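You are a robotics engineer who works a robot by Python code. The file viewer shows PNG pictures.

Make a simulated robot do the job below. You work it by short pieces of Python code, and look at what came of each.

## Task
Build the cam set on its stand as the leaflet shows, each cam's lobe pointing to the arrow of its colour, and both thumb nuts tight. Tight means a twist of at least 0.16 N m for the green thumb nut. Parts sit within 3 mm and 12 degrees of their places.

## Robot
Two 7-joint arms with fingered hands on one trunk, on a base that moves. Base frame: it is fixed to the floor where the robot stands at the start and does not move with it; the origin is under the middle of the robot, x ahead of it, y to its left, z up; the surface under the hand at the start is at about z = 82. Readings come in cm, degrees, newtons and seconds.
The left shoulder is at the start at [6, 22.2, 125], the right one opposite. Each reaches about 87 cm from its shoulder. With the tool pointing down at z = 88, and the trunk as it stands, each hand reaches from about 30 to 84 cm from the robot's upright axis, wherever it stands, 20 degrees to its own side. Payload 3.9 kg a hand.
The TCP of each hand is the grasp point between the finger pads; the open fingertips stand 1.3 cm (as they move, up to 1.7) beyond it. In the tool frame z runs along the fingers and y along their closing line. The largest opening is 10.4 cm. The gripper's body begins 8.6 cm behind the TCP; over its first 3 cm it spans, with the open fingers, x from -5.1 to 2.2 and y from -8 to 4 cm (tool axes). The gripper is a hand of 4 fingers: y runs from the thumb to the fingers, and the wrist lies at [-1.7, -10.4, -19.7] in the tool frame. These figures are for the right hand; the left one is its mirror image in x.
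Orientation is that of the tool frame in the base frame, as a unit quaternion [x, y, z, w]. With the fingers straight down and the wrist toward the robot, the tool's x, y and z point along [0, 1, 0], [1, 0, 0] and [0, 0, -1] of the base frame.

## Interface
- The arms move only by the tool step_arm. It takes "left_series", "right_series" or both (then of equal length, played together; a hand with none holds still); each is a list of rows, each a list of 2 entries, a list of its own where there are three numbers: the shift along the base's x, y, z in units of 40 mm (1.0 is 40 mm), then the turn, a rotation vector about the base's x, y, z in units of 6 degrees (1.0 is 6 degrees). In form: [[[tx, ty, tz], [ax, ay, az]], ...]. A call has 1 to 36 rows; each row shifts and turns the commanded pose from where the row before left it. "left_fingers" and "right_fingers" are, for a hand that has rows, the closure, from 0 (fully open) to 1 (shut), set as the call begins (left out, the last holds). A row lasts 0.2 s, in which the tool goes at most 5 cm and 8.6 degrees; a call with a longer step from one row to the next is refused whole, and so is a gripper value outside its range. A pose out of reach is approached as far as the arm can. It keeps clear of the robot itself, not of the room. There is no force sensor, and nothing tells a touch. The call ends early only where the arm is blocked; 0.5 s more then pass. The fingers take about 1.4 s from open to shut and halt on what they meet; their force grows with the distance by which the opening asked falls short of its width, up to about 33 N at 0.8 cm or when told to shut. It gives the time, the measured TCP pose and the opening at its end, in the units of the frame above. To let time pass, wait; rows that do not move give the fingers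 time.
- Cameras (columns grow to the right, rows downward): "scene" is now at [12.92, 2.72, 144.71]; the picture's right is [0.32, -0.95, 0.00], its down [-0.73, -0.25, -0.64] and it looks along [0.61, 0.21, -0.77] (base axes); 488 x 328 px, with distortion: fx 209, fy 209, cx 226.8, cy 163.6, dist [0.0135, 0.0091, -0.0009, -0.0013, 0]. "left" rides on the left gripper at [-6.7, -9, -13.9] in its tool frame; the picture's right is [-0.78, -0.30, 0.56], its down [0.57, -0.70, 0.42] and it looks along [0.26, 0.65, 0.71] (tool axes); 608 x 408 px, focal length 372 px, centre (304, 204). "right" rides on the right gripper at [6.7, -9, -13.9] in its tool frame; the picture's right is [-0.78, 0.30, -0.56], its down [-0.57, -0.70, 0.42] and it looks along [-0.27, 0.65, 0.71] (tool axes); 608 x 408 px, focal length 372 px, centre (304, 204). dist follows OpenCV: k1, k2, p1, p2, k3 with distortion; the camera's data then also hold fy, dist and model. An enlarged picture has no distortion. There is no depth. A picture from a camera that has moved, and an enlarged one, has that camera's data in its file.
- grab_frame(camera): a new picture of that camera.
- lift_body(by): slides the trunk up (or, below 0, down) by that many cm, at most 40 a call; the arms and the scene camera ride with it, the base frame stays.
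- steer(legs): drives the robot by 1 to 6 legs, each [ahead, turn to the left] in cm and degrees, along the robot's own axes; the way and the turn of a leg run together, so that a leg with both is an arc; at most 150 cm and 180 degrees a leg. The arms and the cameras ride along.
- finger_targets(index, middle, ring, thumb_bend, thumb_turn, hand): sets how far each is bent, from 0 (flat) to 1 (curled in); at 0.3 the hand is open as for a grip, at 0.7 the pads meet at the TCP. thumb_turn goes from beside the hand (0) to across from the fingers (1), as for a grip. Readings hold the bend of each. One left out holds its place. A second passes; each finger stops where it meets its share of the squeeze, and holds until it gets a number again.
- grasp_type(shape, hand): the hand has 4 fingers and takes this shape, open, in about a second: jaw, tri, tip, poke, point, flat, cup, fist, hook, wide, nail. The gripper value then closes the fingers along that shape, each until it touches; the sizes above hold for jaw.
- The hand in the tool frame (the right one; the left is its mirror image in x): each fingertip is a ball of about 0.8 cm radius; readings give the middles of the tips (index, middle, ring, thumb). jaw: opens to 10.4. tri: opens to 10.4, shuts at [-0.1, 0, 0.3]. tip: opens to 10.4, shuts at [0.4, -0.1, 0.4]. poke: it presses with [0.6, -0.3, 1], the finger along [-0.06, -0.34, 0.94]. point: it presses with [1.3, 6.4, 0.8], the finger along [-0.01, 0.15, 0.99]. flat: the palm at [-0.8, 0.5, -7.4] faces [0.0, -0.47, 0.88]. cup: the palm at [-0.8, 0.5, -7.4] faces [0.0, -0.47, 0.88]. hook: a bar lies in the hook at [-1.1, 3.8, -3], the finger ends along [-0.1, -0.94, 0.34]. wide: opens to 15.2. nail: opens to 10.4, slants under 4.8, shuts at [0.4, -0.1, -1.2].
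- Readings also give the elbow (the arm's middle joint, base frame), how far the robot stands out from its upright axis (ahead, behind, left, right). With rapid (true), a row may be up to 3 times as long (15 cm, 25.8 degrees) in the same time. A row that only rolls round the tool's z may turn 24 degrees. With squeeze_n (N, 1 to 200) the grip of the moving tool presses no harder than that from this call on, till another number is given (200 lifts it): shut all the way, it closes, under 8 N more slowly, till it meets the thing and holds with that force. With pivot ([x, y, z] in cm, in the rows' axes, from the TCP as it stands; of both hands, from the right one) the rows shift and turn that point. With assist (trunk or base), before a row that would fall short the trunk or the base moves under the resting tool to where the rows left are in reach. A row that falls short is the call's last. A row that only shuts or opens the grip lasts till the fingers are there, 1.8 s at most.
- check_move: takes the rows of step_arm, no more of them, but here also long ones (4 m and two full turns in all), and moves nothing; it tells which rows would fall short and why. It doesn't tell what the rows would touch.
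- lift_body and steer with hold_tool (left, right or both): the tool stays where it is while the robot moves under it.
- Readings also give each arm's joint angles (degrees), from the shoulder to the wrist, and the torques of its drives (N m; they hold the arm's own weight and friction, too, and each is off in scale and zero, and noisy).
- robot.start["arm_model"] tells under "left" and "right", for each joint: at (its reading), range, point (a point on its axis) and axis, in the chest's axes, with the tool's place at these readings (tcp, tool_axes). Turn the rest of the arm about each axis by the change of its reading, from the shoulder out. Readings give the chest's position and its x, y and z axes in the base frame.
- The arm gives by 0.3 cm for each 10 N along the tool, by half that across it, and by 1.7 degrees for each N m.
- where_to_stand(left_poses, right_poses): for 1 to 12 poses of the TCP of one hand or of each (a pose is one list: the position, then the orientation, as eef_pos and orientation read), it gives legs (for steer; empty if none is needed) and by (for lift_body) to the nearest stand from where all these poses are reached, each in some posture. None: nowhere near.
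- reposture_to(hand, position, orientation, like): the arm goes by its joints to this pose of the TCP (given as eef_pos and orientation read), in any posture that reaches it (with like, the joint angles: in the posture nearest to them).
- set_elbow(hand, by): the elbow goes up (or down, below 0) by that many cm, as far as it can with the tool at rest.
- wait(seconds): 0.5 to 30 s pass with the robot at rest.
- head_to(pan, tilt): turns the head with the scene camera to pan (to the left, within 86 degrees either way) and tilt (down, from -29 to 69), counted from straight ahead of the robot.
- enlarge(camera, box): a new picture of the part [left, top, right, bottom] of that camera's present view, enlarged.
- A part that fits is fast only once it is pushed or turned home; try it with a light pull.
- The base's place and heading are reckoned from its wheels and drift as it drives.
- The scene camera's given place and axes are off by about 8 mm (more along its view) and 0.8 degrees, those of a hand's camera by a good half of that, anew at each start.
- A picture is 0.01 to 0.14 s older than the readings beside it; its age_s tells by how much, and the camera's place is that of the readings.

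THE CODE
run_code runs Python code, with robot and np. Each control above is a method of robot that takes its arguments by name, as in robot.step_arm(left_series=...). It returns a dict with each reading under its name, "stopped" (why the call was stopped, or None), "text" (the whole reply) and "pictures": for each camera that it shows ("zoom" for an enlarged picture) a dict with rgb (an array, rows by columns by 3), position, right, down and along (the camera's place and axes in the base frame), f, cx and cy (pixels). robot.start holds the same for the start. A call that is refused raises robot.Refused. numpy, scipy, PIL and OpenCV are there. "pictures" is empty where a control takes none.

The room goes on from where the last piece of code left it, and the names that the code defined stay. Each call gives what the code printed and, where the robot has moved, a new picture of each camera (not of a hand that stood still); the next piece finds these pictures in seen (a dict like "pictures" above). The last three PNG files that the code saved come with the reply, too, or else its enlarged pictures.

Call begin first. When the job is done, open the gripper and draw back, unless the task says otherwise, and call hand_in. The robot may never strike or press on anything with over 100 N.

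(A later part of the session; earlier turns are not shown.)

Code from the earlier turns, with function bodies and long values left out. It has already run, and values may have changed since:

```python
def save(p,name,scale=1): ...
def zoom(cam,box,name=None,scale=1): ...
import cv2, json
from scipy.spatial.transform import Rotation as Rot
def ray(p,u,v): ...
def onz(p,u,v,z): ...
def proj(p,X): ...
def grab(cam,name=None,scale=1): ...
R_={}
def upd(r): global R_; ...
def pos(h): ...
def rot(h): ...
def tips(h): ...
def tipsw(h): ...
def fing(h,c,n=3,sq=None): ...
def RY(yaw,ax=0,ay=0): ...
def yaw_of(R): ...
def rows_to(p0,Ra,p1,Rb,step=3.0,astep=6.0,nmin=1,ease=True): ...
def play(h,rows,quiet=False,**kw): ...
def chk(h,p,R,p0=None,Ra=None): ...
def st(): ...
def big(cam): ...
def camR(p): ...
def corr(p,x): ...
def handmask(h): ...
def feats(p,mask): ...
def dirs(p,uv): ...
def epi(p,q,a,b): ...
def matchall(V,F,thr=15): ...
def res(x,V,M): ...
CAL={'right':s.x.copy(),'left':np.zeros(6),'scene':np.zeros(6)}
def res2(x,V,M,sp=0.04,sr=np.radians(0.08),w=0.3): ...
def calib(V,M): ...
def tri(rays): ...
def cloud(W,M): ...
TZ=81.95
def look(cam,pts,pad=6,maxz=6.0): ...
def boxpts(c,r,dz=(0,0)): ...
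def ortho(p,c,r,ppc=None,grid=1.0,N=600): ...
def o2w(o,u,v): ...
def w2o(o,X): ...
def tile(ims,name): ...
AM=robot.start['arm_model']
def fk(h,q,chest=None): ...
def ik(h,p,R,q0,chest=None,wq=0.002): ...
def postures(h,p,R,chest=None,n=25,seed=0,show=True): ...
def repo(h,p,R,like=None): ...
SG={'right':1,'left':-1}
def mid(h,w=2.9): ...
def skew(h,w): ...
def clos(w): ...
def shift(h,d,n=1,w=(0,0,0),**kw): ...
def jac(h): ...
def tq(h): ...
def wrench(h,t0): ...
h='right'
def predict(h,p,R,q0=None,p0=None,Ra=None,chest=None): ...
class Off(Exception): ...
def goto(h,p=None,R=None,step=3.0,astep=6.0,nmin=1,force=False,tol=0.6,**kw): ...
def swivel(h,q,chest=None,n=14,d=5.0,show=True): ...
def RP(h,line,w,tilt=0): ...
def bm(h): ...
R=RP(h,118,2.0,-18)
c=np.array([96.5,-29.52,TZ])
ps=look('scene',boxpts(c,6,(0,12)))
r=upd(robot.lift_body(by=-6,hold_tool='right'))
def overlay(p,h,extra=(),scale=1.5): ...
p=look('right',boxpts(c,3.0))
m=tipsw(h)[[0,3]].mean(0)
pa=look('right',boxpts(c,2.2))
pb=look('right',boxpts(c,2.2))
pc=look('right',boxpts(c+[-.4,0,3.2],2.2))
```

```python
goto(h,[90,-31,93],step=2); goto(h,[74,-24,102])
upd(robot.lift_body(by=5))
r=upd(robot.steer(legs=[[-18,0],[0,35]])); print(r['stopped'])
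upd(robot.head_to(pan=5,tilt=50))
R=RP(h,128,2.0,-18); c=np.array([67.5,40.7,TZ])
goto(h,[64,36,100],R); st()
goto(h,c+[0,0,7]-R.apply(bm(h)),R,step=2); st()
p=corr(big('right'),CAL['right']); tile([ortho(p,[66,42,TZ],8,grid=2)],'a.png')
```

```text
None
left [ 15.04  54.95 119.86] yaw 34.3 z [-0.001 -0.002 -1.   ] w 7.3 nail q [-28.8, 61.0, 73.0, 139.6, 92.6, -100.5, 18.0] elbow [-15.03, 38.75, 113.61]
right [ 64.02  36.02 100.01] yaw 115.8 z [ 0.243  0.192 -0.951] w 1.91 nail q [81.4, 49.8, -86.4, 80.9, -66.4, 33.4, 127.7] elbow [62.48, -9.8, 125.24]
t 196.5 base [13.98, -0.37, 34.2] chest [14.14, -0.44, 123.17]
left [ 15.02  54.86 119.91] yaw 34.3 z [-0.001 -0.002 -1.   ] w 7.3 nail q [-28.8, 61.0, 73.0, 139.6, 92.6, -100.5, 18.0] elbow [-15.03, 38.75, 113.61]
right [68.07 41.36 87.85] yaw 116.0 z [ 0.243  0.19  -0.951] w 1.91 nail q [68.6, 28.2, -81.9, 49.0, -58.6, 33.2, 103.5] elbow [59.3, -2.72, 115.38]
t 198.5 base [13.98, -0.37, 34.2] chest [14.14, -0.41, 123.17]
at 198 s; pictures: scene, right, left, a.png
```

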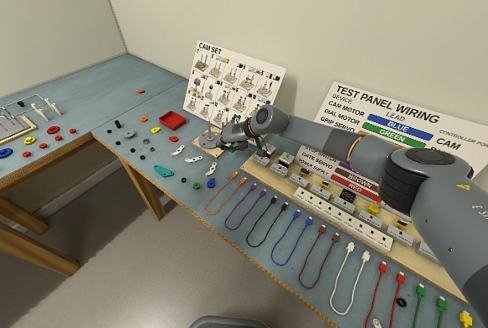

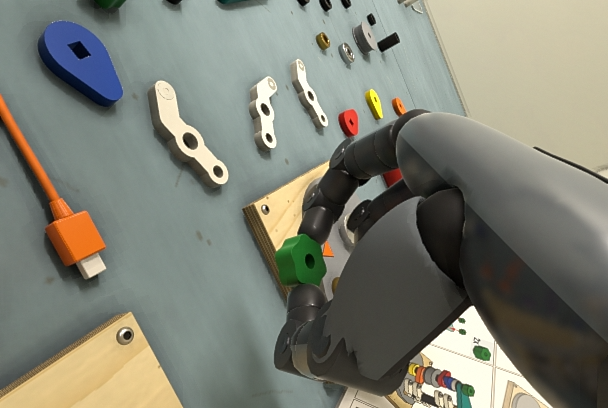

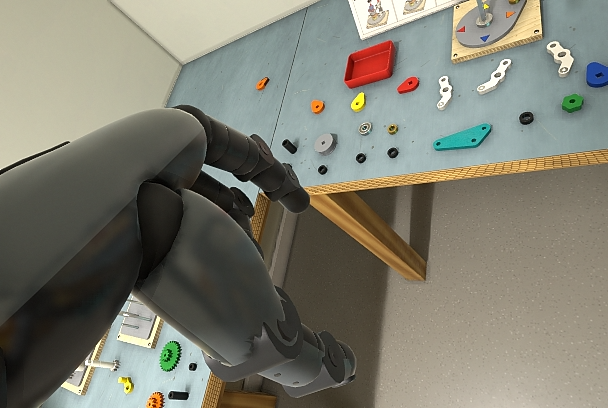

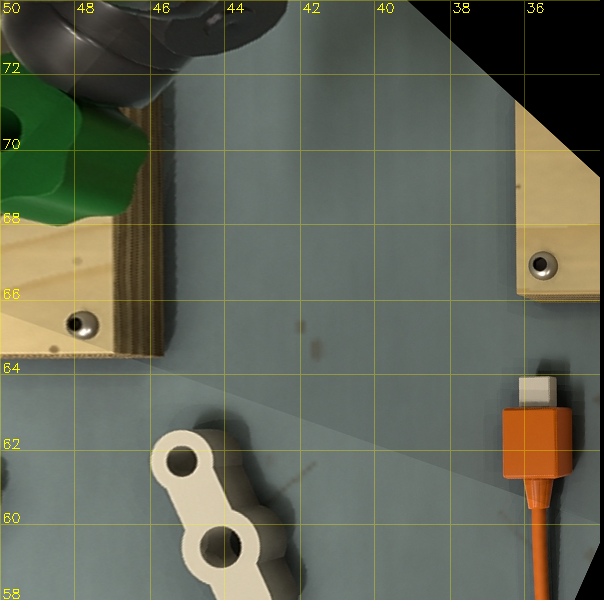

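```python
goto(h,c+[0,0.1,2.2]-R.apply(bm(h)),R,step=1.5); 
m=tipsw(h)[[0,3]].mean(0); print(m); shift(h,[0,0,83.35-m[2]],3); m=tipsw(h)[[0,3]].mean(0); print(m)
shift(h,[0,0,83.1-m[2]],2); print(tipsw(h)[[0,3]].mean(0),R_['right_grip_width'])
pa=look('right',boxpts(c,2.5))
fing(h,clos(3.0),3); pb=look('right',boxpts(c,2.5))
shift(h,[0,0,4],4); pc=look('right',boxpts(c,2.5)); tile([pa,pb,pc],'a.png')
goto(h,[60,30,100],RY(110),step=2.5); st()
```

```text
[67.56016991 40.70106049 83.99511418]
[67.83016991 40.66106049 83.52511418]
[67.63762463 40.57988962 83.13496923] 1.82
left [ 15.03  54.85 119.92] yaw 34.3 z [-0.001 -0.002 -1.   ] w 7.3 nail q [-28.8, 61.0, 73.0, 139.6, 92.6, -100.5, 18.0] elbow [-15.03, 38.75, 113.61]
right [ 59.93  30.08 100.07] yaw 110.3 z [-0.004 -0.003 -1.   ] w 3.12 nail q [81.5, 55.6, -87.0, 87.2, -59.9, 44.1, 137.7] elbow [62.78, -12.71, 126.17]
t 206.6 base [13.98, -0.37, 34.2] chest [14.14, -0.42, 123.17]
at 207 s; pictures: scene, right, a.png
```

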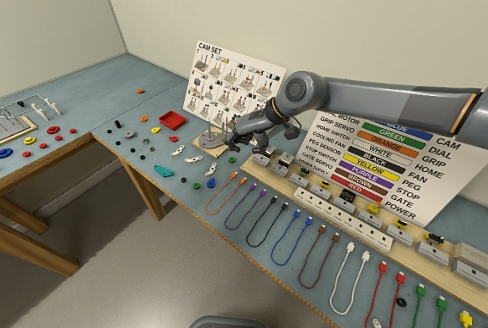

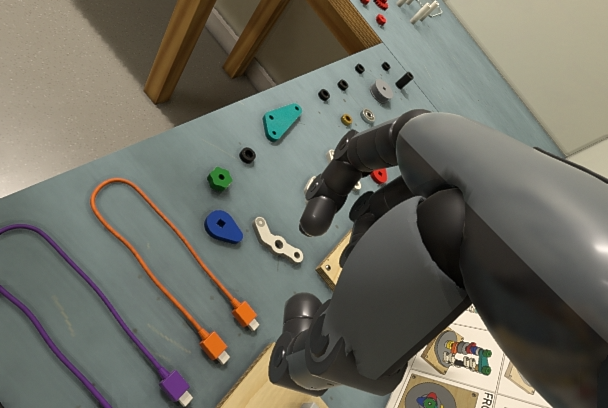

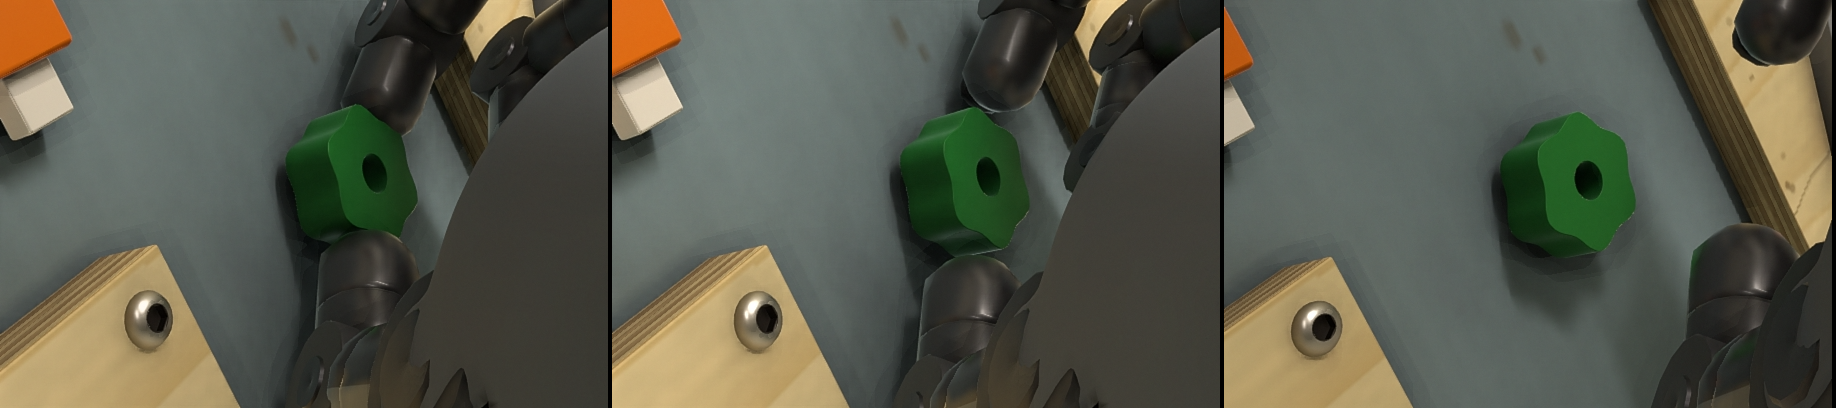

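```python
def B2W(p):
    x,y,hd=R_['robot x, y, heading']; return Rot.from_euler('z',hd,degrees=True).apply(p)+[x,y,0]
hd=R_['robot x, y, heading'][2]
goto(h,B2W([42,-22,110]),RY(hd+80))
upd(robot.lift_body(by=5)); st()
r=upd(robot.steer(legs=[[0,92-hd],[58,0],[0,-92]])); print(r['stopped'])
upd(robot.head_to(pan=0,tilt=50)); st()
```

```text
left [ 15.04  54.8  124.84] yaw 34.3 z [-0.001 -0.002 -1.   ] w 7.3 nail q [-28.3, 61.5, 73.4, 139.2, 93.1, -101.1, 18.2] elbow [-14.92, 38.62, 118.54]
right [ 61.16   5.06 114.9 ] yaw 113.9 z [-0.005  0.003 -1.   ] w 3.12 nail q [75.7, 107.5, -80.4, 118.0, -41.8, 59.2, 113.0] elbow [51.6, -34.56, 137.67]
t 210.2 base [13.98, -0.37, 34.2] chest [14.08, -0.21, 127.56]
None
left [ 44.4  102.72 124.9 ] yaw 0.2 z [ 0.  0. -1.] w 7.3 nail q [-28.2, 61.6, 73.3, 139.2, 93.1, -101.1, 18.2] elbow [10.58, 106.07, 118.31]
right [ 54.57  35.59 114.9 ] yaw 79.7 z [-0.002  0.004 -1.   ] w 3.12 nail q [75.5, 107.5, -80.1, 118.0, -41.9, 59.2, 113.0] elbow [24.09, 8.11, 137.51]
t 220.9 base [12.26, 57.99, 0.3] chest [12.42, 57.56, 127.76]
at 221 s; pictures: scene, right, left
```

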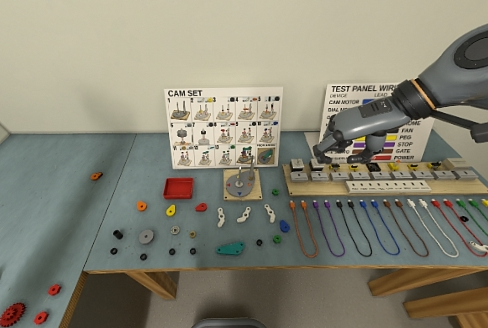

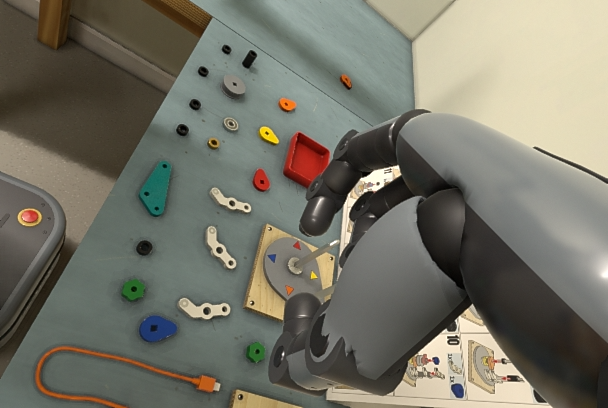

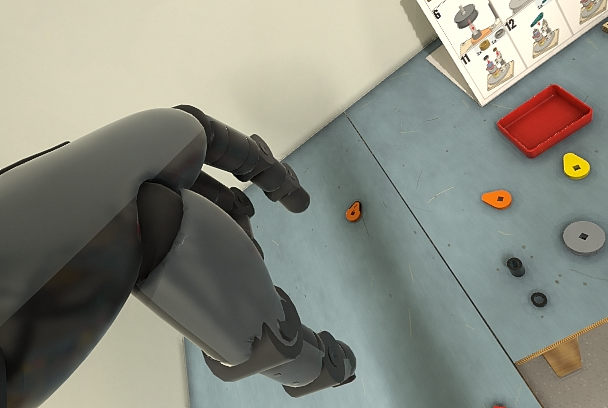

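```python
a=zoom('left',[300,180,402,248]); b=zoom('left',[470,130,608,320])
tile([a,b],'a.png')
zoom('scene',[165,95,225,135],'b.png',2.5); zoom('scene',[222,95,282,135],'c.png',2.5)
```

```text
at 221 s; pictures: a.png, b.png, c.png
```

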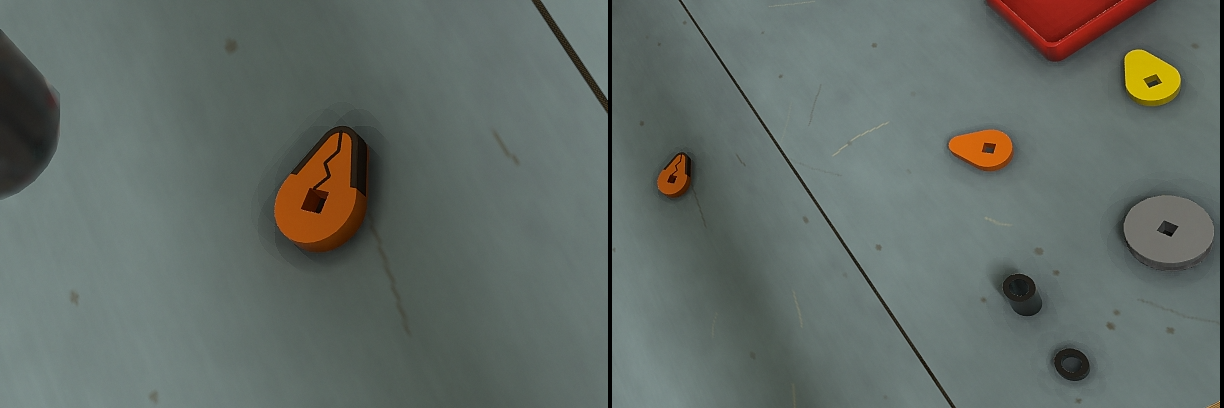

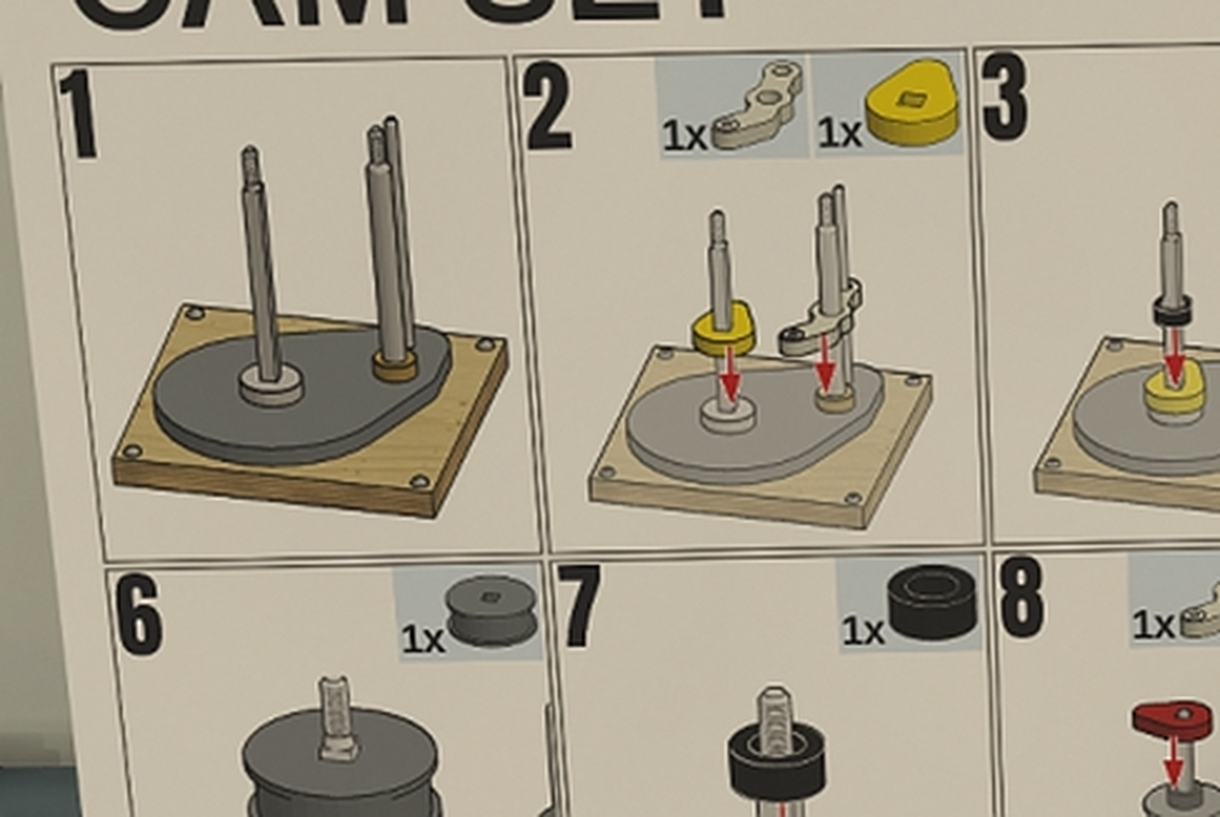

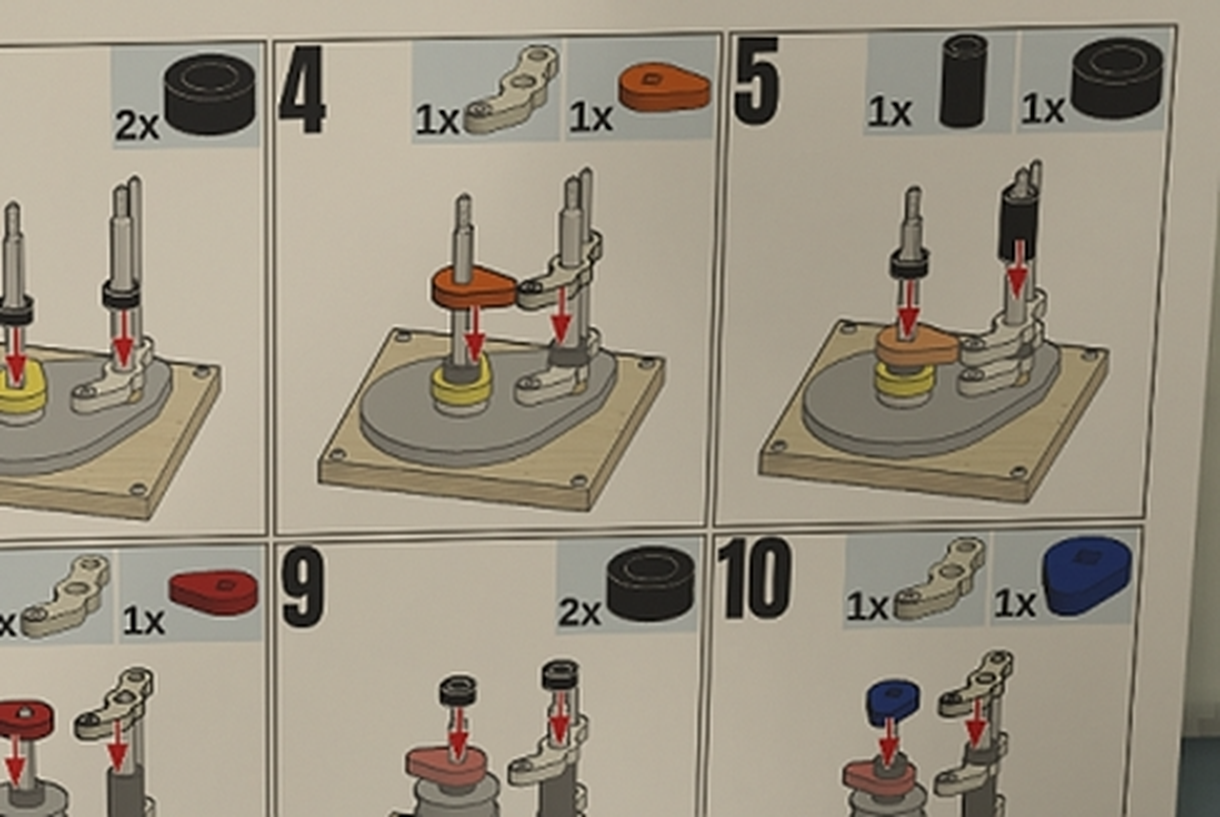

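```python
def view(h):
    upd(robot.wait(seconds=0.5)); q=big(h); q['tp']=pos(h); q['tR']=rot(h); q['cam']=h; q['tips']=tips(h); return q
def big(cam):
    W,H=(488,328) if cam=='scene' else (608,408)
    out=np.zeros((2*H,2*W,3),'uint8'); ps=[]
    for j in (0,1):
        for i in (0,1):
            p=zoom(cam,[i*W//2,j*H//2,(i+1)*W//2,(j+1)*H//2]); ps.append(p)
            out[j*H:(j+1)*H,i*W:(i+1)*W]=p['rgb']
    q=dict(ps[0]); q['rgb']=out; return q
SV=[]
h='right'
SV.append(view(h))
for p,R in [([64,42,104],RY(75)),([70,42,103],RY(110)),([64,46,103],RY(85,0,-25))]:
    try: goto(h,p,R); SV.append(view(h))
    except Off as e: print(p,e)
st(); save(SV[1],'a.png'); save(SV[-1],'b.png')
```

```text
left [ 44.4  102.72 124.9 ] yaw 0.2 z [ 0.  0. -1.] w 7.3 nail q [-28.4, 61.1, 73.0, 139.5, 92.7, -100.8, 18.0] elbow [10.02, 105.82, 118.58]
right [ 63.98  45.79 103.2 ] yaw 85.5 z [ 0.429 -0.001 -0.903] w 3.12 nail q [69.8, 82.7, -85.4, 113.2, -70.3, 24.5, 116.1] elbow [35.65, 10.43, 132.48]
t 228.5 base [12.26, 57.99, 0.3] chest [12.64, 57.63, 128.07]
at 228 s; pictures: scene, right, a.png, b.png
```

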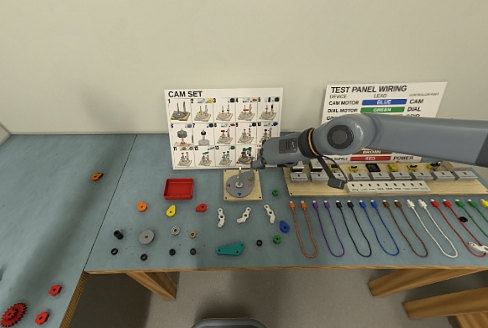

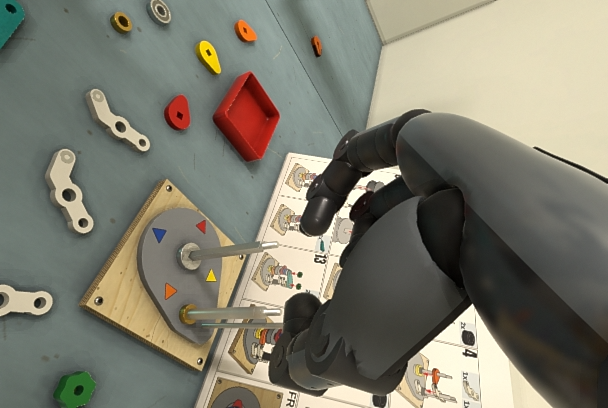

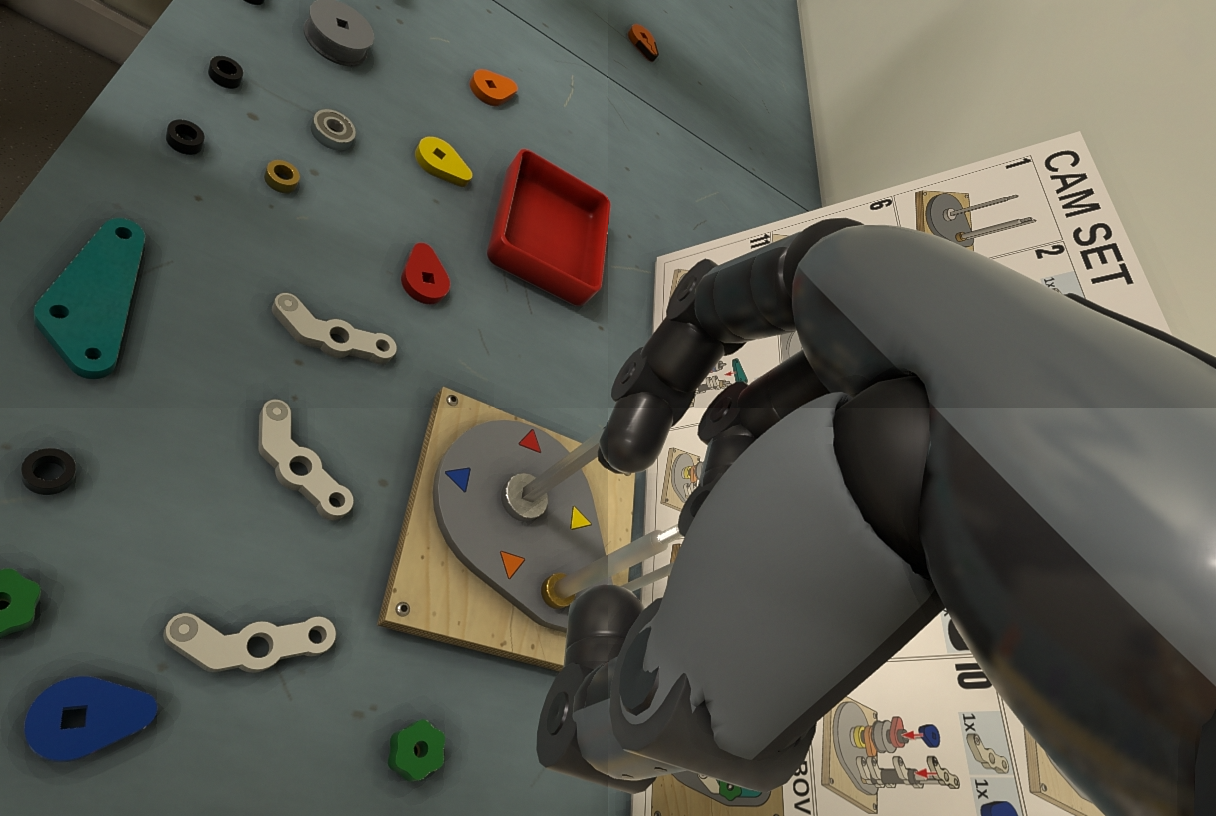

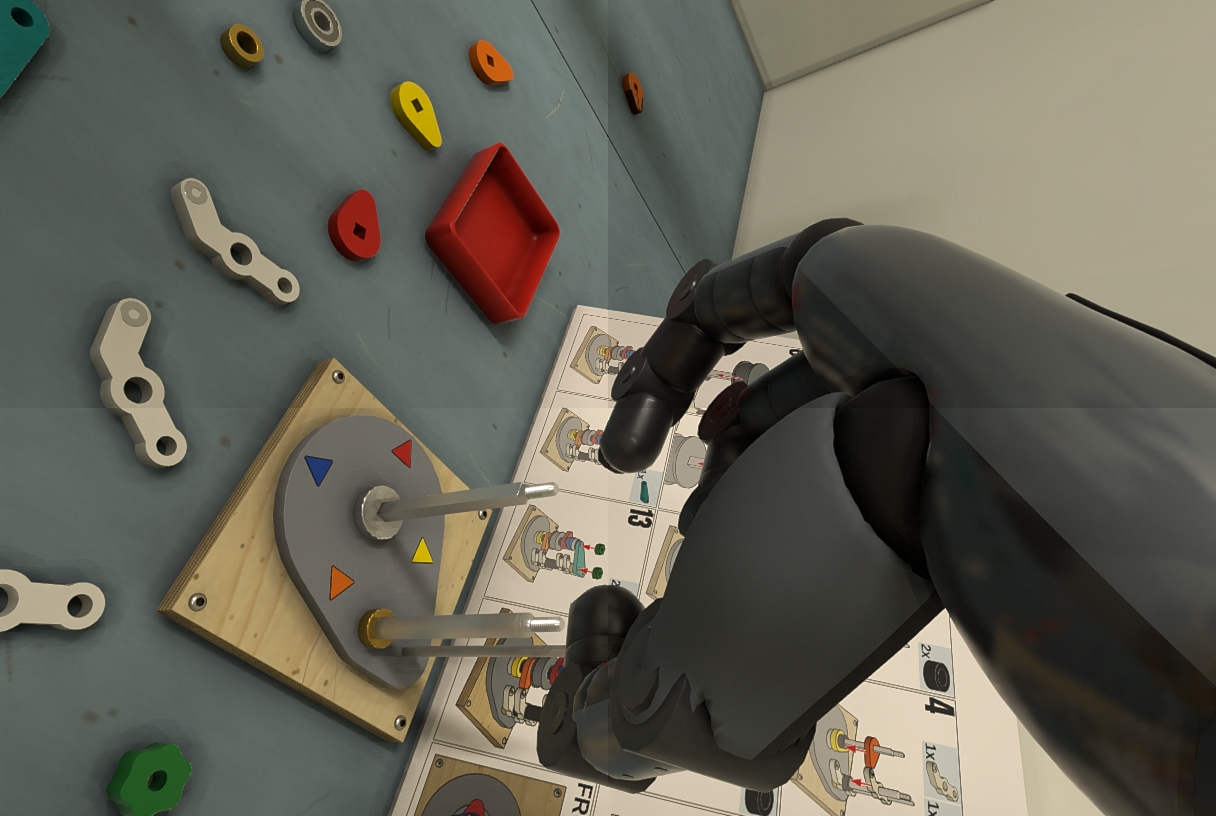

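```python
v=corr(SV[-1],CAL['right'])
def hgt(p,uv,xy):
    o,d=ray(p,*uv); t=((np.array(xy)-o[:2])@d[:2])/(d[:2]@d[:2]); return o+d*t
for nm,b,t,zb in [('S',(380,510),(558,488),TZ+2.4),('P',(380,628),(565,623),TZ+2.4)]:
    B=onz(v,*b,zb); print(nm,B.round(2),hgt(v,t,B[:2]).round(2))
goto(h,[52,36,108],RY(70))
for p,y in [([60,52,104],0),([72,51,96],-95),([60,61,82],-100)]:
    print(p,y); o=postures('right',p,RY(y),n=12)
```

```text
S [70.51 53.49 84.35] [70.57 53.41 94.94]
P [73.46 48.84 84.35] [73.45 48.88 94.96]
[60, 52, 104] 0
  margin 22 [ 102.   61.  -99.  122. -120.   65.  -86.] elbow [ 44.  20. 140.] wrist [ 50.  50. 124.]
  margin 21 [  71.   61.  -68.  123. -129.   80.  -99.] elbow [ 44.  17. 129.] wrist [ 50.  50. 124.]
  margin 10 [  24.   26.  -44.  131.    6. -105.   57.] elbow [ 34.  26. 105.] wrist [ 50.  50. 124.]
  margin 10 [  35.   41.  -52.  134.   19. -100.   73.] elbow [ 38.  20. 111.] wrist [ 50.  50. 124.]
  margin 6 [ 70.  62. -83. 138.  37. -82.  99.] elbow [ 43.  16. 128.] wrist [ 50.  50. 124.]
  margin 0 [  1. -23. -30. 122. -35. -96.  11.] elbow [ 23.  48. 102.] wrist [ 50.  50. 124.]
[72, 51, 96] -95
  margin 22 [ 101.   15. -125.   50.  -69.   88.  -39.] elbow [ 50.  41. 133.] wrist [ 71.  62. 116.]
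  margin 7 [  80.   20.  -79.   51. -116.  108.  -40.] elbow [ 50.  36. 125.] wrist [ 71.  62. 116.]
  margin 0 [  72.   21.  -76.   73.   63. -115.  159.] elbow [ 49.  34. 121.] wrist [ 71.  62. 116.]
  margin 0 [  47.  -23.   -1.   52.  -45. -115.  113.] elbow [ 39.  50. 111.] wrist [ 71.  62. 116.]
[60, 61, 82] -100
  margin 17 [  86.   -6. -125.   41.  -69.   86.  -20.] elbow [ 47.  48. 123.] wrist [ 60.  72. 102.]
  margin 13 [  68.   -0.  -85.   42. -117.  102.  -21.] elbow [ 46.  44. 117.] wrist [ 60.  72. 102.]
  margin 0 [  32.  -23.  -35.   47.  -16. -115.  147.] elbow [ 34.  50. 107.] wrist [ 60.  72. 102.]
  margin 0 [  51.   -2.  -73.   61.   44. -115.  172.] elbow [ 42.  43. 110.] wrist [ 60.  72. 102.]
at 230 s; pictures: scene, right
```

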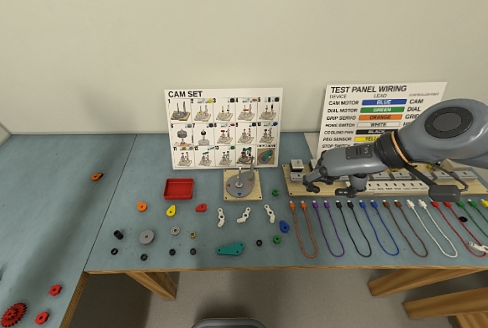

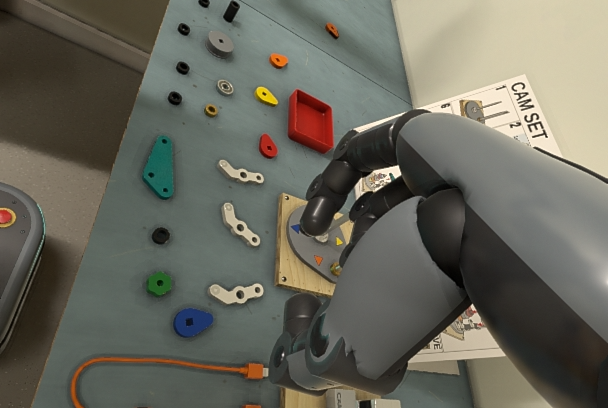

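```python
upd(robot.lift_body(by=-3))
q,e=ik(h,np.array([56,42,108.]),RY(0),np.array([90,70,-85,125,-120,70,-95.])); print(q.round(0),e)
repo(h,[56,42,108],RY(0),q); st()
for p,R in [([62,48,103],RY(0)),([63,50,101],RY(-25,0,-15)),([67,52,103],RY(-55)),([72,56,102],RY(-95)),([72,58,103],RY(-135))]:
    try: goto(h,p,R); SV.append(view(h)); print(R_['right_joint angles'],R_['right_elbow'])
    except Off as e: print(p,e)
tile([cv2.resize(v['rgb'],(608,408)) for v in SV[4:7]],'a.png'); save(SV[-2],'b.png')
```

```text
[  92.   93.  -83.  137. -109.   66. -108.] 0.000696253747340898
left [ 44.43 102.73 121.92] yaw 0.2 z [ 0.  0. -1.] w 7.3 nail q [-28.2, 61.7, 73.4, 139.1, 93.1, -101.2, 18.3] elbow [10.49, 106.23, 115.66]
right [ 56.01  41.98 107.96] yaw 0.0 z [ 0.  0. -1.] w 3.12 nail q [88.2, 93.1, -77.8, 137.0, -109.6, 67.0, -108.7] elbow [31.8, 9.91, 134.93]
t 235.9 base [12.26, 57.99, 0.3] chest [12.57, 57.66, 124.64]
[86.9, 71.1, -82.3, 122.2, -119.3, 68.4, -101.1] [41.4, 14.91, 132.21]
[85.0, 55.2, -83.8, 123.4, -139.2, 92.8, -63.8] [46.36, 20.44, 128.93]
[89.3, 40.3, -80.4, 91.1, -115.3, 103.9, -58.5] [49.46, 27.88, 129.32]
[96.0, 16.1, -91.9, 46.2, -95.9, 109.1, -39.9] [50.18, 40.26, 128.9]
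[72, 58, 103] preview: q [ 96. -15. -91. -19. -92. 121. -36.] margin -21 elbow z 125 err 1.2
at 245 s; pictures: scene, right, left, a.png, b.png
```

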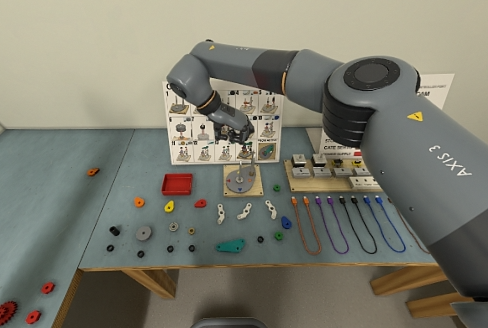

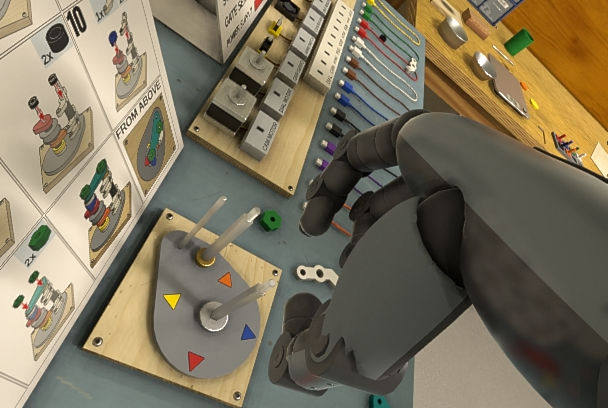

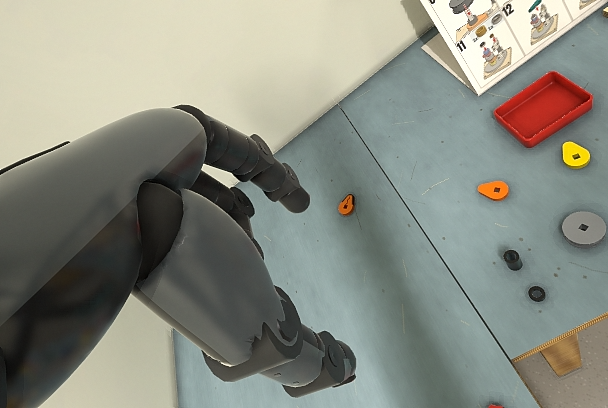

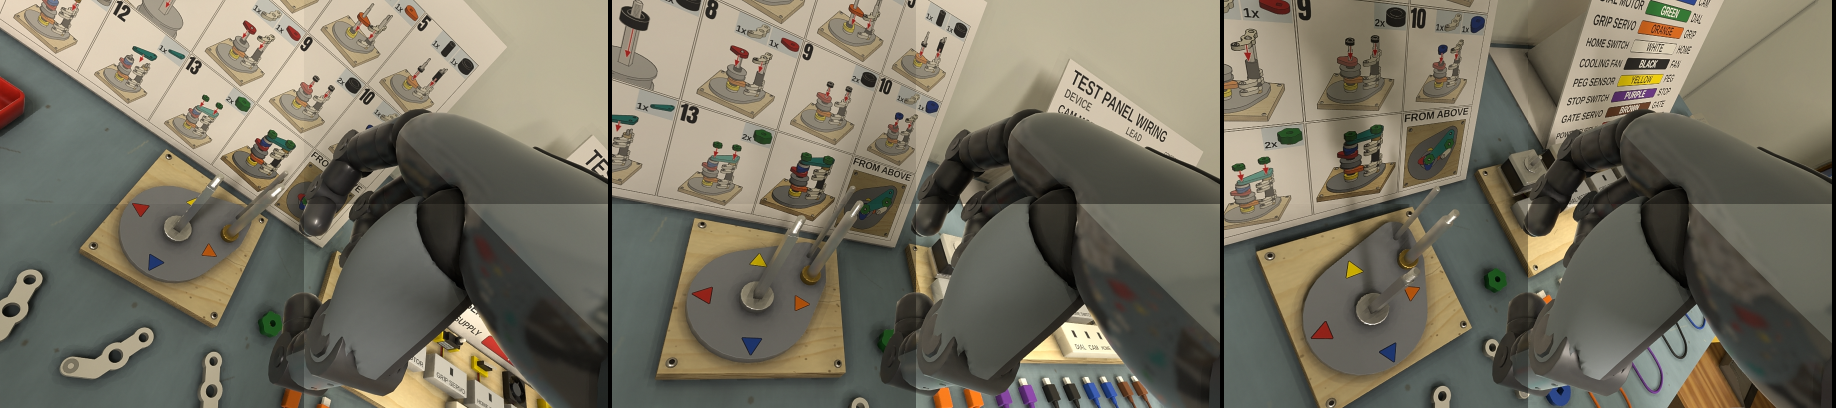

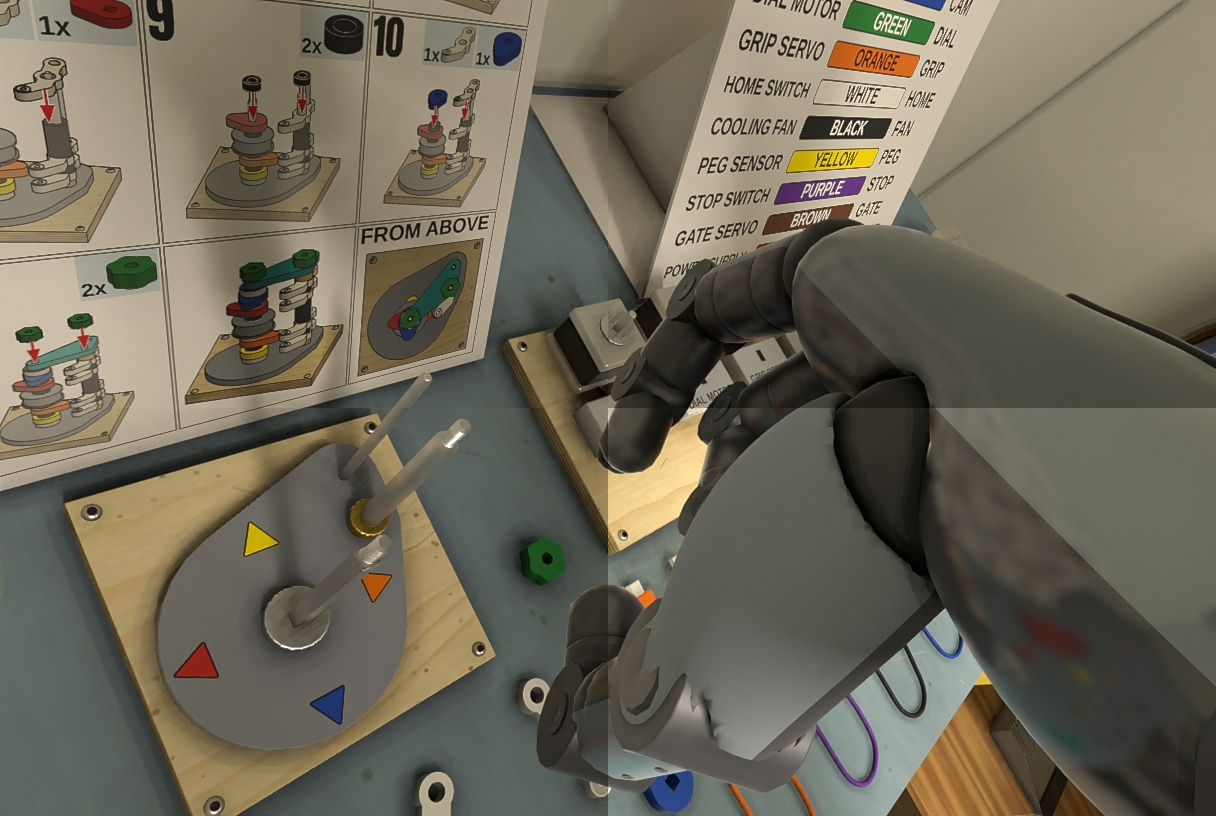

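```python
goto(h,[62,48,108],RY(-40)); goto(h,[56,28,110],RY(10))
q0=np.array(R_['right_joint angles']); qf=q0.copy(); qf[4]+=180; qf[5]*=-1; qf[6]+=180; print(q0,qf)
repo(h,[56,28,110],RY(10),qf); st()
for p,y in [([70,54,96],80),([59,52,82],50),([61,76,82],90),([48,80,82],100),([72,51,96],-60),([54,40,82],170)]:
    q,mg,ez,e=predict(h,np.array(p,float),RY(y)); print(p,y,q.round(0),round(mg),round(ez),round(e,2))
for p,y in [([62,62,104],-30),([70,54,96],10)]:
    print(p,y); o=postures('left',p,RY(y),n=12)
```

```text
[ 103.2  124.3 -104.4  130.6  -89.    48.5 -162.1] [ 103.2  124.3 -104.4  130.6   91.   -48.5   17.9]
left [ 44.49 102.8  121.95] yaw 0.2 z [-0.001 -0.001 -1.   ] w 7.3 nail q [-28.1, 62.1, 73.7, 138.8, 93.5, -101.4, 18.5] elbow [10.3, 106.02, 115.29]
right [ 56.    28.07 109.97] yaw 10.0 z [-0.002  0.001 -1.   ] w 3.12 nail q [-42.7, 94.1, 48.6, 124.2, -91.0, 56.8, -160.6] elbow [16.74, 6.73, 128.82]
t 254.8 base [12.26, 57.99, 0.3] chest [12.57, 57.47, 124.44]
[70, 54, 96] 80 [ -91.  168.   69.   71.  -25.   40. -255.] -83 129 0.0
[59, 52, 82] 50 [ -86.  170.   55.   95. -126.    7. -125.] -23 130 0.01
[61, 76, 82] 90 [-111.  206.   84.   43.  -51.   37. -247.] -75 115 0.01
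[48, 80, 82] 100 [-108.  205.   80.   64.  -64.   30. -232.] -60 116 0.0
[72, 51, 96] -60 [-70. 192.  56.  63. -81.  73. -63.] -45 132 0.0
[54, 40, 82] 170 [ -86.  178.   36.   74.  -20.   66. -342.] -170 128 0.0
[62, 62, 104] -30
  margin 27 [  82.   69.  -78.  117. -109.   53. -136.] elbow [ 42. 100. 130.] wrist [ 54.  69. 124.]
  margin 27 [  66.   65.  -59.  117. -114.   63. -141.] elbow [ 41. 101. 124.] wrist [ 54.  69. 124.]
  margin 13 [ 31.  34. -35. 131.  33. -93.  34.] elbow [ 37.  93. 105.] wrist [ 54.  69. 124.]
  margin 11 [ 42.  52. -47. 133.  43. -80.  47.] elbow [ 39.  99. 113.] wrist [ 54.  69. 124.]
  margin 9 [  19.   -5.  -23.  125.    4. -106.    2.] elbow [31. 75. 98.] wrist [ 54.  69. 124.]
  margin 0 [  16.  -23.  -17.  122.  -12. -106.  -15.] elbow [ 29.  67. 100.] wrist [ 54.  69. 124.]
[70, 54, 96] 10
  margin 37 [  85.   34.  -83.   88. -127.   75.  -91.] elbow [ 50.  85. 126.] wrist [ 59.  54. 116.]
  margin 31 [ 73.  34. -84. 104.  39. -84. 101.] elbow [ 49.  87. 120.] wrist [ 59.  54. 116.]
  margin 18 [ 43.  14. -53.  97.   8. -97.  73.] elbow [ 42.  82. 105.] wrist [ 59.  54. 116.]
  margin 16 [ 123.   19. -131.   84.  -88.   41.  -79.] elbow [ 46.  73. 141.] wrist [ 59.  54. 116.]
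  margin 0 [ 22. -23. -25.  88. -35. -88.  38.] elbow [ 31.  67. 101.] wrist [ 59.  54. 116.]
at 255 s; pictures: scene, right
```

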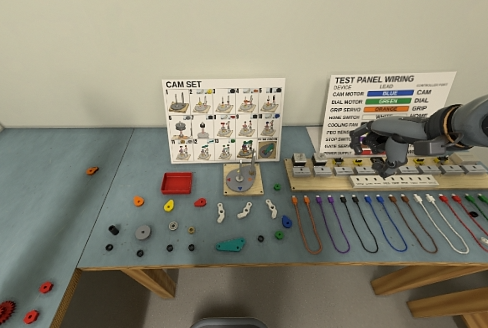

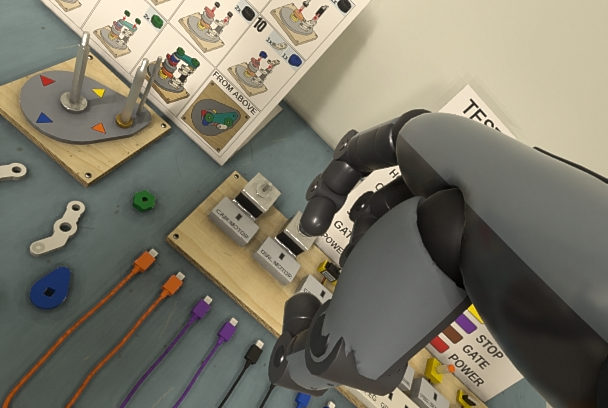

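```python
def table(h,seed,poses,chest=None):
    rg=np.array(AM[h]['range'])
    for p,y in poses:
        q,e=ik(h,np.array(p,float),RY(y),np.array(seed,float),chest,wq=0.004); pts=fk(h,q,chest)[2]
        print('  ',p,y,q.round(0),'mg %.0f'%np.minimum(q-rg[:,0],rg[:,1]-q).min(),'elbow',pts[3].round(0),'e %.2f'%e)
poses=[([70.5,53.5,96],80),([73.5,49,96],89),([70.5,53.5,101],80),([70.5,53.5,96],-10),([72,51,96],40),([59,51,82],50),([59,43,82],100),([58,60,82],87),([61,74,82],70),([49,48,82],80),([54,39,82],170),([47,67,82],100),([54,55,100],80)]
print('flipped'); table('right',[60,55,-70,105,105,-60,-50],poses)
print('plain'); table('right',[70,55,-80,90,-60,40,120],poses)
```

```text
flipped
   [70.5, 53.5, 96] 80 [ 66.  53. -68.  98.  97. -51. -29.] mg 46 elbow [ 45.  19. 121.] e 0.00
   [73.5, 49, 96] 89 [ 66.  50. -64.  85. 109. -61. -51.] mg 54 elbow [ 45.  20. 121.] e 0.00
   [70.5, 53.5, 101] 80 [ 69.  55. -66. 100. 100. -55. -27.] mg 44 elbow [ 45.  19. 123.] e 0.00
   [70.5, 53.5, 96] -10 [ 47.  35. -59. 109.  22. -91.  80.] mg 24 elbow [ 43.  24. 110.] e 0.01
   [72, 51, 96] 40 [ 48.  51. -56. 109.  53. -57.  26.] mg 35 elbow [ 41.  17. 114.] e 0.01
   [59, 51, 82] 50 [ 16.  45. -51. 117.  33. -52.  12.] mg 27 elbow [ 29.  17. 104.] e 0.01
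   [59, 43, 82] 100 [ 47.  64. -71. 106. 105. -49. -65.] mg 38 elbow [ 38.  13. 117.] e 0.00
   [58, 60, 82] 87 [ 47.  43. -74. 107.  69. -44. -20.] mg 37 elbow [ 41.  20. 111.] e 0.01
   [61, 74, 82] 70 [ 46.  16. -71.  88.  44. -49.   8.] mg 39 elbow [ 43.  33. 106.] e 0.01
   [49, 48, 82] 80 [ 24.  68. -65. 131.  58. -39. -16.] mg 13 elbow [ 30.  10. 113.] e 0.01
   [54, 39, 82] 170 [  56.   55.  -78.  101.  105.  -86. -118.] mg 29 elbow [ 42.  17. 117.] e 0.00
   [47, 67, 82] 100 [ 42.  35. -78. 115.  57. -50. -17.] mg 29 elbow [ 41.  24. 107.] e 0.01
   [54, 55, 100] 80 [ 54.  68. -61. 137.  78. -52.  -1.] mg 7 elbow [ 39.  13. 121.] e 0.01
plain
   [70.5, 53.5, 96] 80 [ 72.  52. -83.  77. -58.  47. 123.] mg 49 elbow [ 46.  20. 123.] e 0.00
   [73.5, 49, 96] 89 [ 70.  50. -80.  64. -52.  59. 104.] mg 56 elbow [ 46.  21. 122.] e 0.00
   [70.5, 53.5, 101] 80 [ 76.  55. -82.  80. -57.  51. 126.] mg 46 elbow [ 46.  19. 125.] e 0.00
   [70.5, 53.5, 96] -10 [  91.   48. -105.  113.   46.  -67.  111.] mg 31 elbow [ 48.  24. 130.] e 0.02
   [72, 51, 96] 40 [ 107.   52. -131.   91.  -52.   11.  172.] mg 0 elbow [ 46.  24. 137.] e 0.02
   [59, 51, 82] 50 [  89.   52. -135.  107.  -26.  -15.  126.] mg 12 elbow [ 47.  21. 128.] e 0.01
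   [59, 43, 82] 100 [ 50.  63. -82.  85. -56.  48.  88.] mg 59 elbow [ 39.  14. 117.] e 0.00
   [58, 60, 82] 87 [ 63.  44. -93.  86. -71.  30. 127.] mg 45 elbow [ 46.  22. 117.] e 0.00
   [61, 74, 82] 70 [ 74.  20. -96.  68. -89.  25. 171.] mg 1 elbow [ 49.  35. 117.] e 0.01
   [49, 48, 82] 80 [ 55.  71. -96. 111. -80.  20. 131.] mg 33 elbow [ 37.  12. 121.] e 0.01
   [54, 39, 82] 170 [ 63.  54. -94.  79. -67.  82.  40.] mg 33 elbow [ 44.  18. 119.] e 0.01
   [47, 67, 82] 100 [ 67.  35. -97.  95. -84.  29. 140.] mg 32 elbow [ 48.  26. 117.] e 0.01
   [54, 55, 100] 80 [ 77.  71. -86. 117. -74.  38. 151.] mg 21 elbow [ 41.  14. 128.] e 0.01
at 255 s; pictures: none, as the robot has not moved
```

```python
FL=np.array([62,60,-66,105,100,-60,-40.])
q,e=ik(h,np.array([63,28,110.]),RY(70),FL,wq=0.004); print(q.round(0),e)
repo(h,[63,28,110],RY(70),q); st()
q,e=ik('left',np.array([62,76,110.]),RY(-50),FL,wq=0.004); print(q.round(0),e)
print(predict('left',np.array([62,76,110.]),RY(-50)))
```

```text
[ 63. 101. -57. 114. 131. -61. -48.] 0.0037027532913004218
left [ 44.47 102.75 121.92] yaw 0.2 z [ 0.  0. -1.] w 7.3 nail q [-28.4, 61.4, 73.3, 139.3, 93.0, -101.0, 18.1] elbow [10.43, 106.05, 115.44]
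right [ 63.02  28.05 109.92] yaw 70.1 z [-0.005 -0.003 -1.   ] w 3.16 nail q [58.4, 100.3, -52.8, 113.4, 130.3, -61.3, -47.4] elbow [27.52, 8.1, 132.93]
t 260.3 base [12.26, 57.99, 0.3] chest [12.6, 57.62, 124.89]
[ 64.  96. -58. 134.  99. -47.   4.] 0.006205882589297797
(array([-28.36688997, 136.5025905 ,  31.81660991, 124.86142178,
       134.44106526, -27.2043707 , -15.05377841]), np.float64(0.7183955745807964), np.float64(115.769063204793), np.float64(0.008328290041455086))
at 260 s; pictures: scene, right
```

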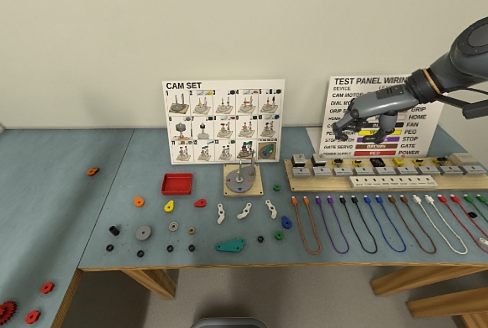

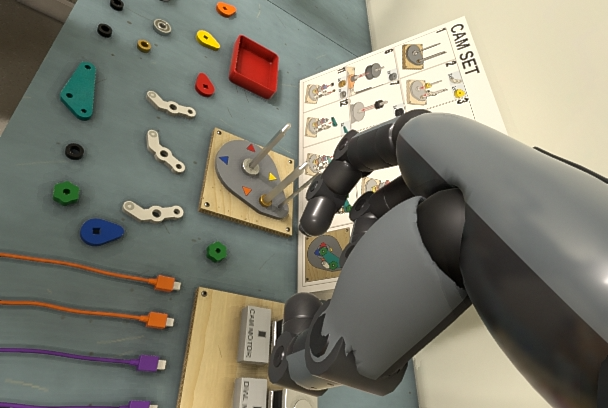

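```python
SV.append(view('right'))
h='left'
q,e=ik('left',np.array([63,84,112.]),RY(-65),FL,wq=0.004); print(q.round(0),e)
repo(h,[63,84,112],RY(-65),q); st(); fing(h,0.7,2)
for p,R in [([66,66,103],RY(-75)),([70,64,103],RY(-110)),([64,62,103],RY(-85,0,-25)),([66,60,103],RY(-30)),([66,58,102],RY(10,0,-10)),([70,55,103],RY(50)),([71,52,103],RY(85))]:
    try: goto(h,p,R); SV.append(view(h)); print(R_['left_joint angles'],R_['left_elbow'])
    except Off as e: print(p,e)
tile([cv2.resize(v['rgb'],(608,408)) for v in SV[9:12]],'a.png');tile([cv2.resize(v['rgb'],(608,408)) for v in SV[12:15]],'b.png')
```

```text
[ 65. 100. -56. 119. 126. -58. -35.] 0.0032788405982874004
left [ 62.97  83.98 112.03] yaw -64.7 z [-0.001  0.004 -1.   ] w 7.3 nail q [63.4, 100.0, -54.1, 118.4, 125.7, -58.2, -34.8] elbow [27.37, 107.21, 133.0]
right [ 63.    27.99 109.93] yaw 69.9 z [-0.003 -0.004 -1.   ] w 3.16 nail q [59.5, 100.4, -53.8, 113.3, 130.3, -61.3, -47.2] elbow [27.4, 7.8, 132.69]
t 264.6 base [12.26, 57.99, 0.3] chest [12.5, 57.53, 124.71]
[67.7, 69.2, -65.8, 115.7, 100.4, -50.7, -19.2] [40.3, 101.62, 126.09]
[71.6, 48.4, -60.1, 85.3, 116.3, -77.4, -63.4] [46.76, 93.73, 123.48]
[60.6, 71.0, -68.0, 132.5, 62.0, -40.2, -10.0] [38.22, 102.87, 124.13]
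[59.1, 55.4, -63.0, 124.5, 47.9, -68.2, 53.7] [42.73, 98.18, 119.46]
[57.7, 39.3, -70.6, 121.6, 19.7, -97.5, 96.0] [45.07, 91.97, 115.18]
[70, 55, 103] preview: q [  65.   15.  -61.   90.   32. -121.  117.] margin -6 elbow z 114 err 0.0
[71, 52, 103] preview: q [  73.   -5.  -52.   56.   34. -129.  140.] margin -15 elbow z 113 err 0.0
at 280 s; pictures: scene, left, a.png, b.png
```

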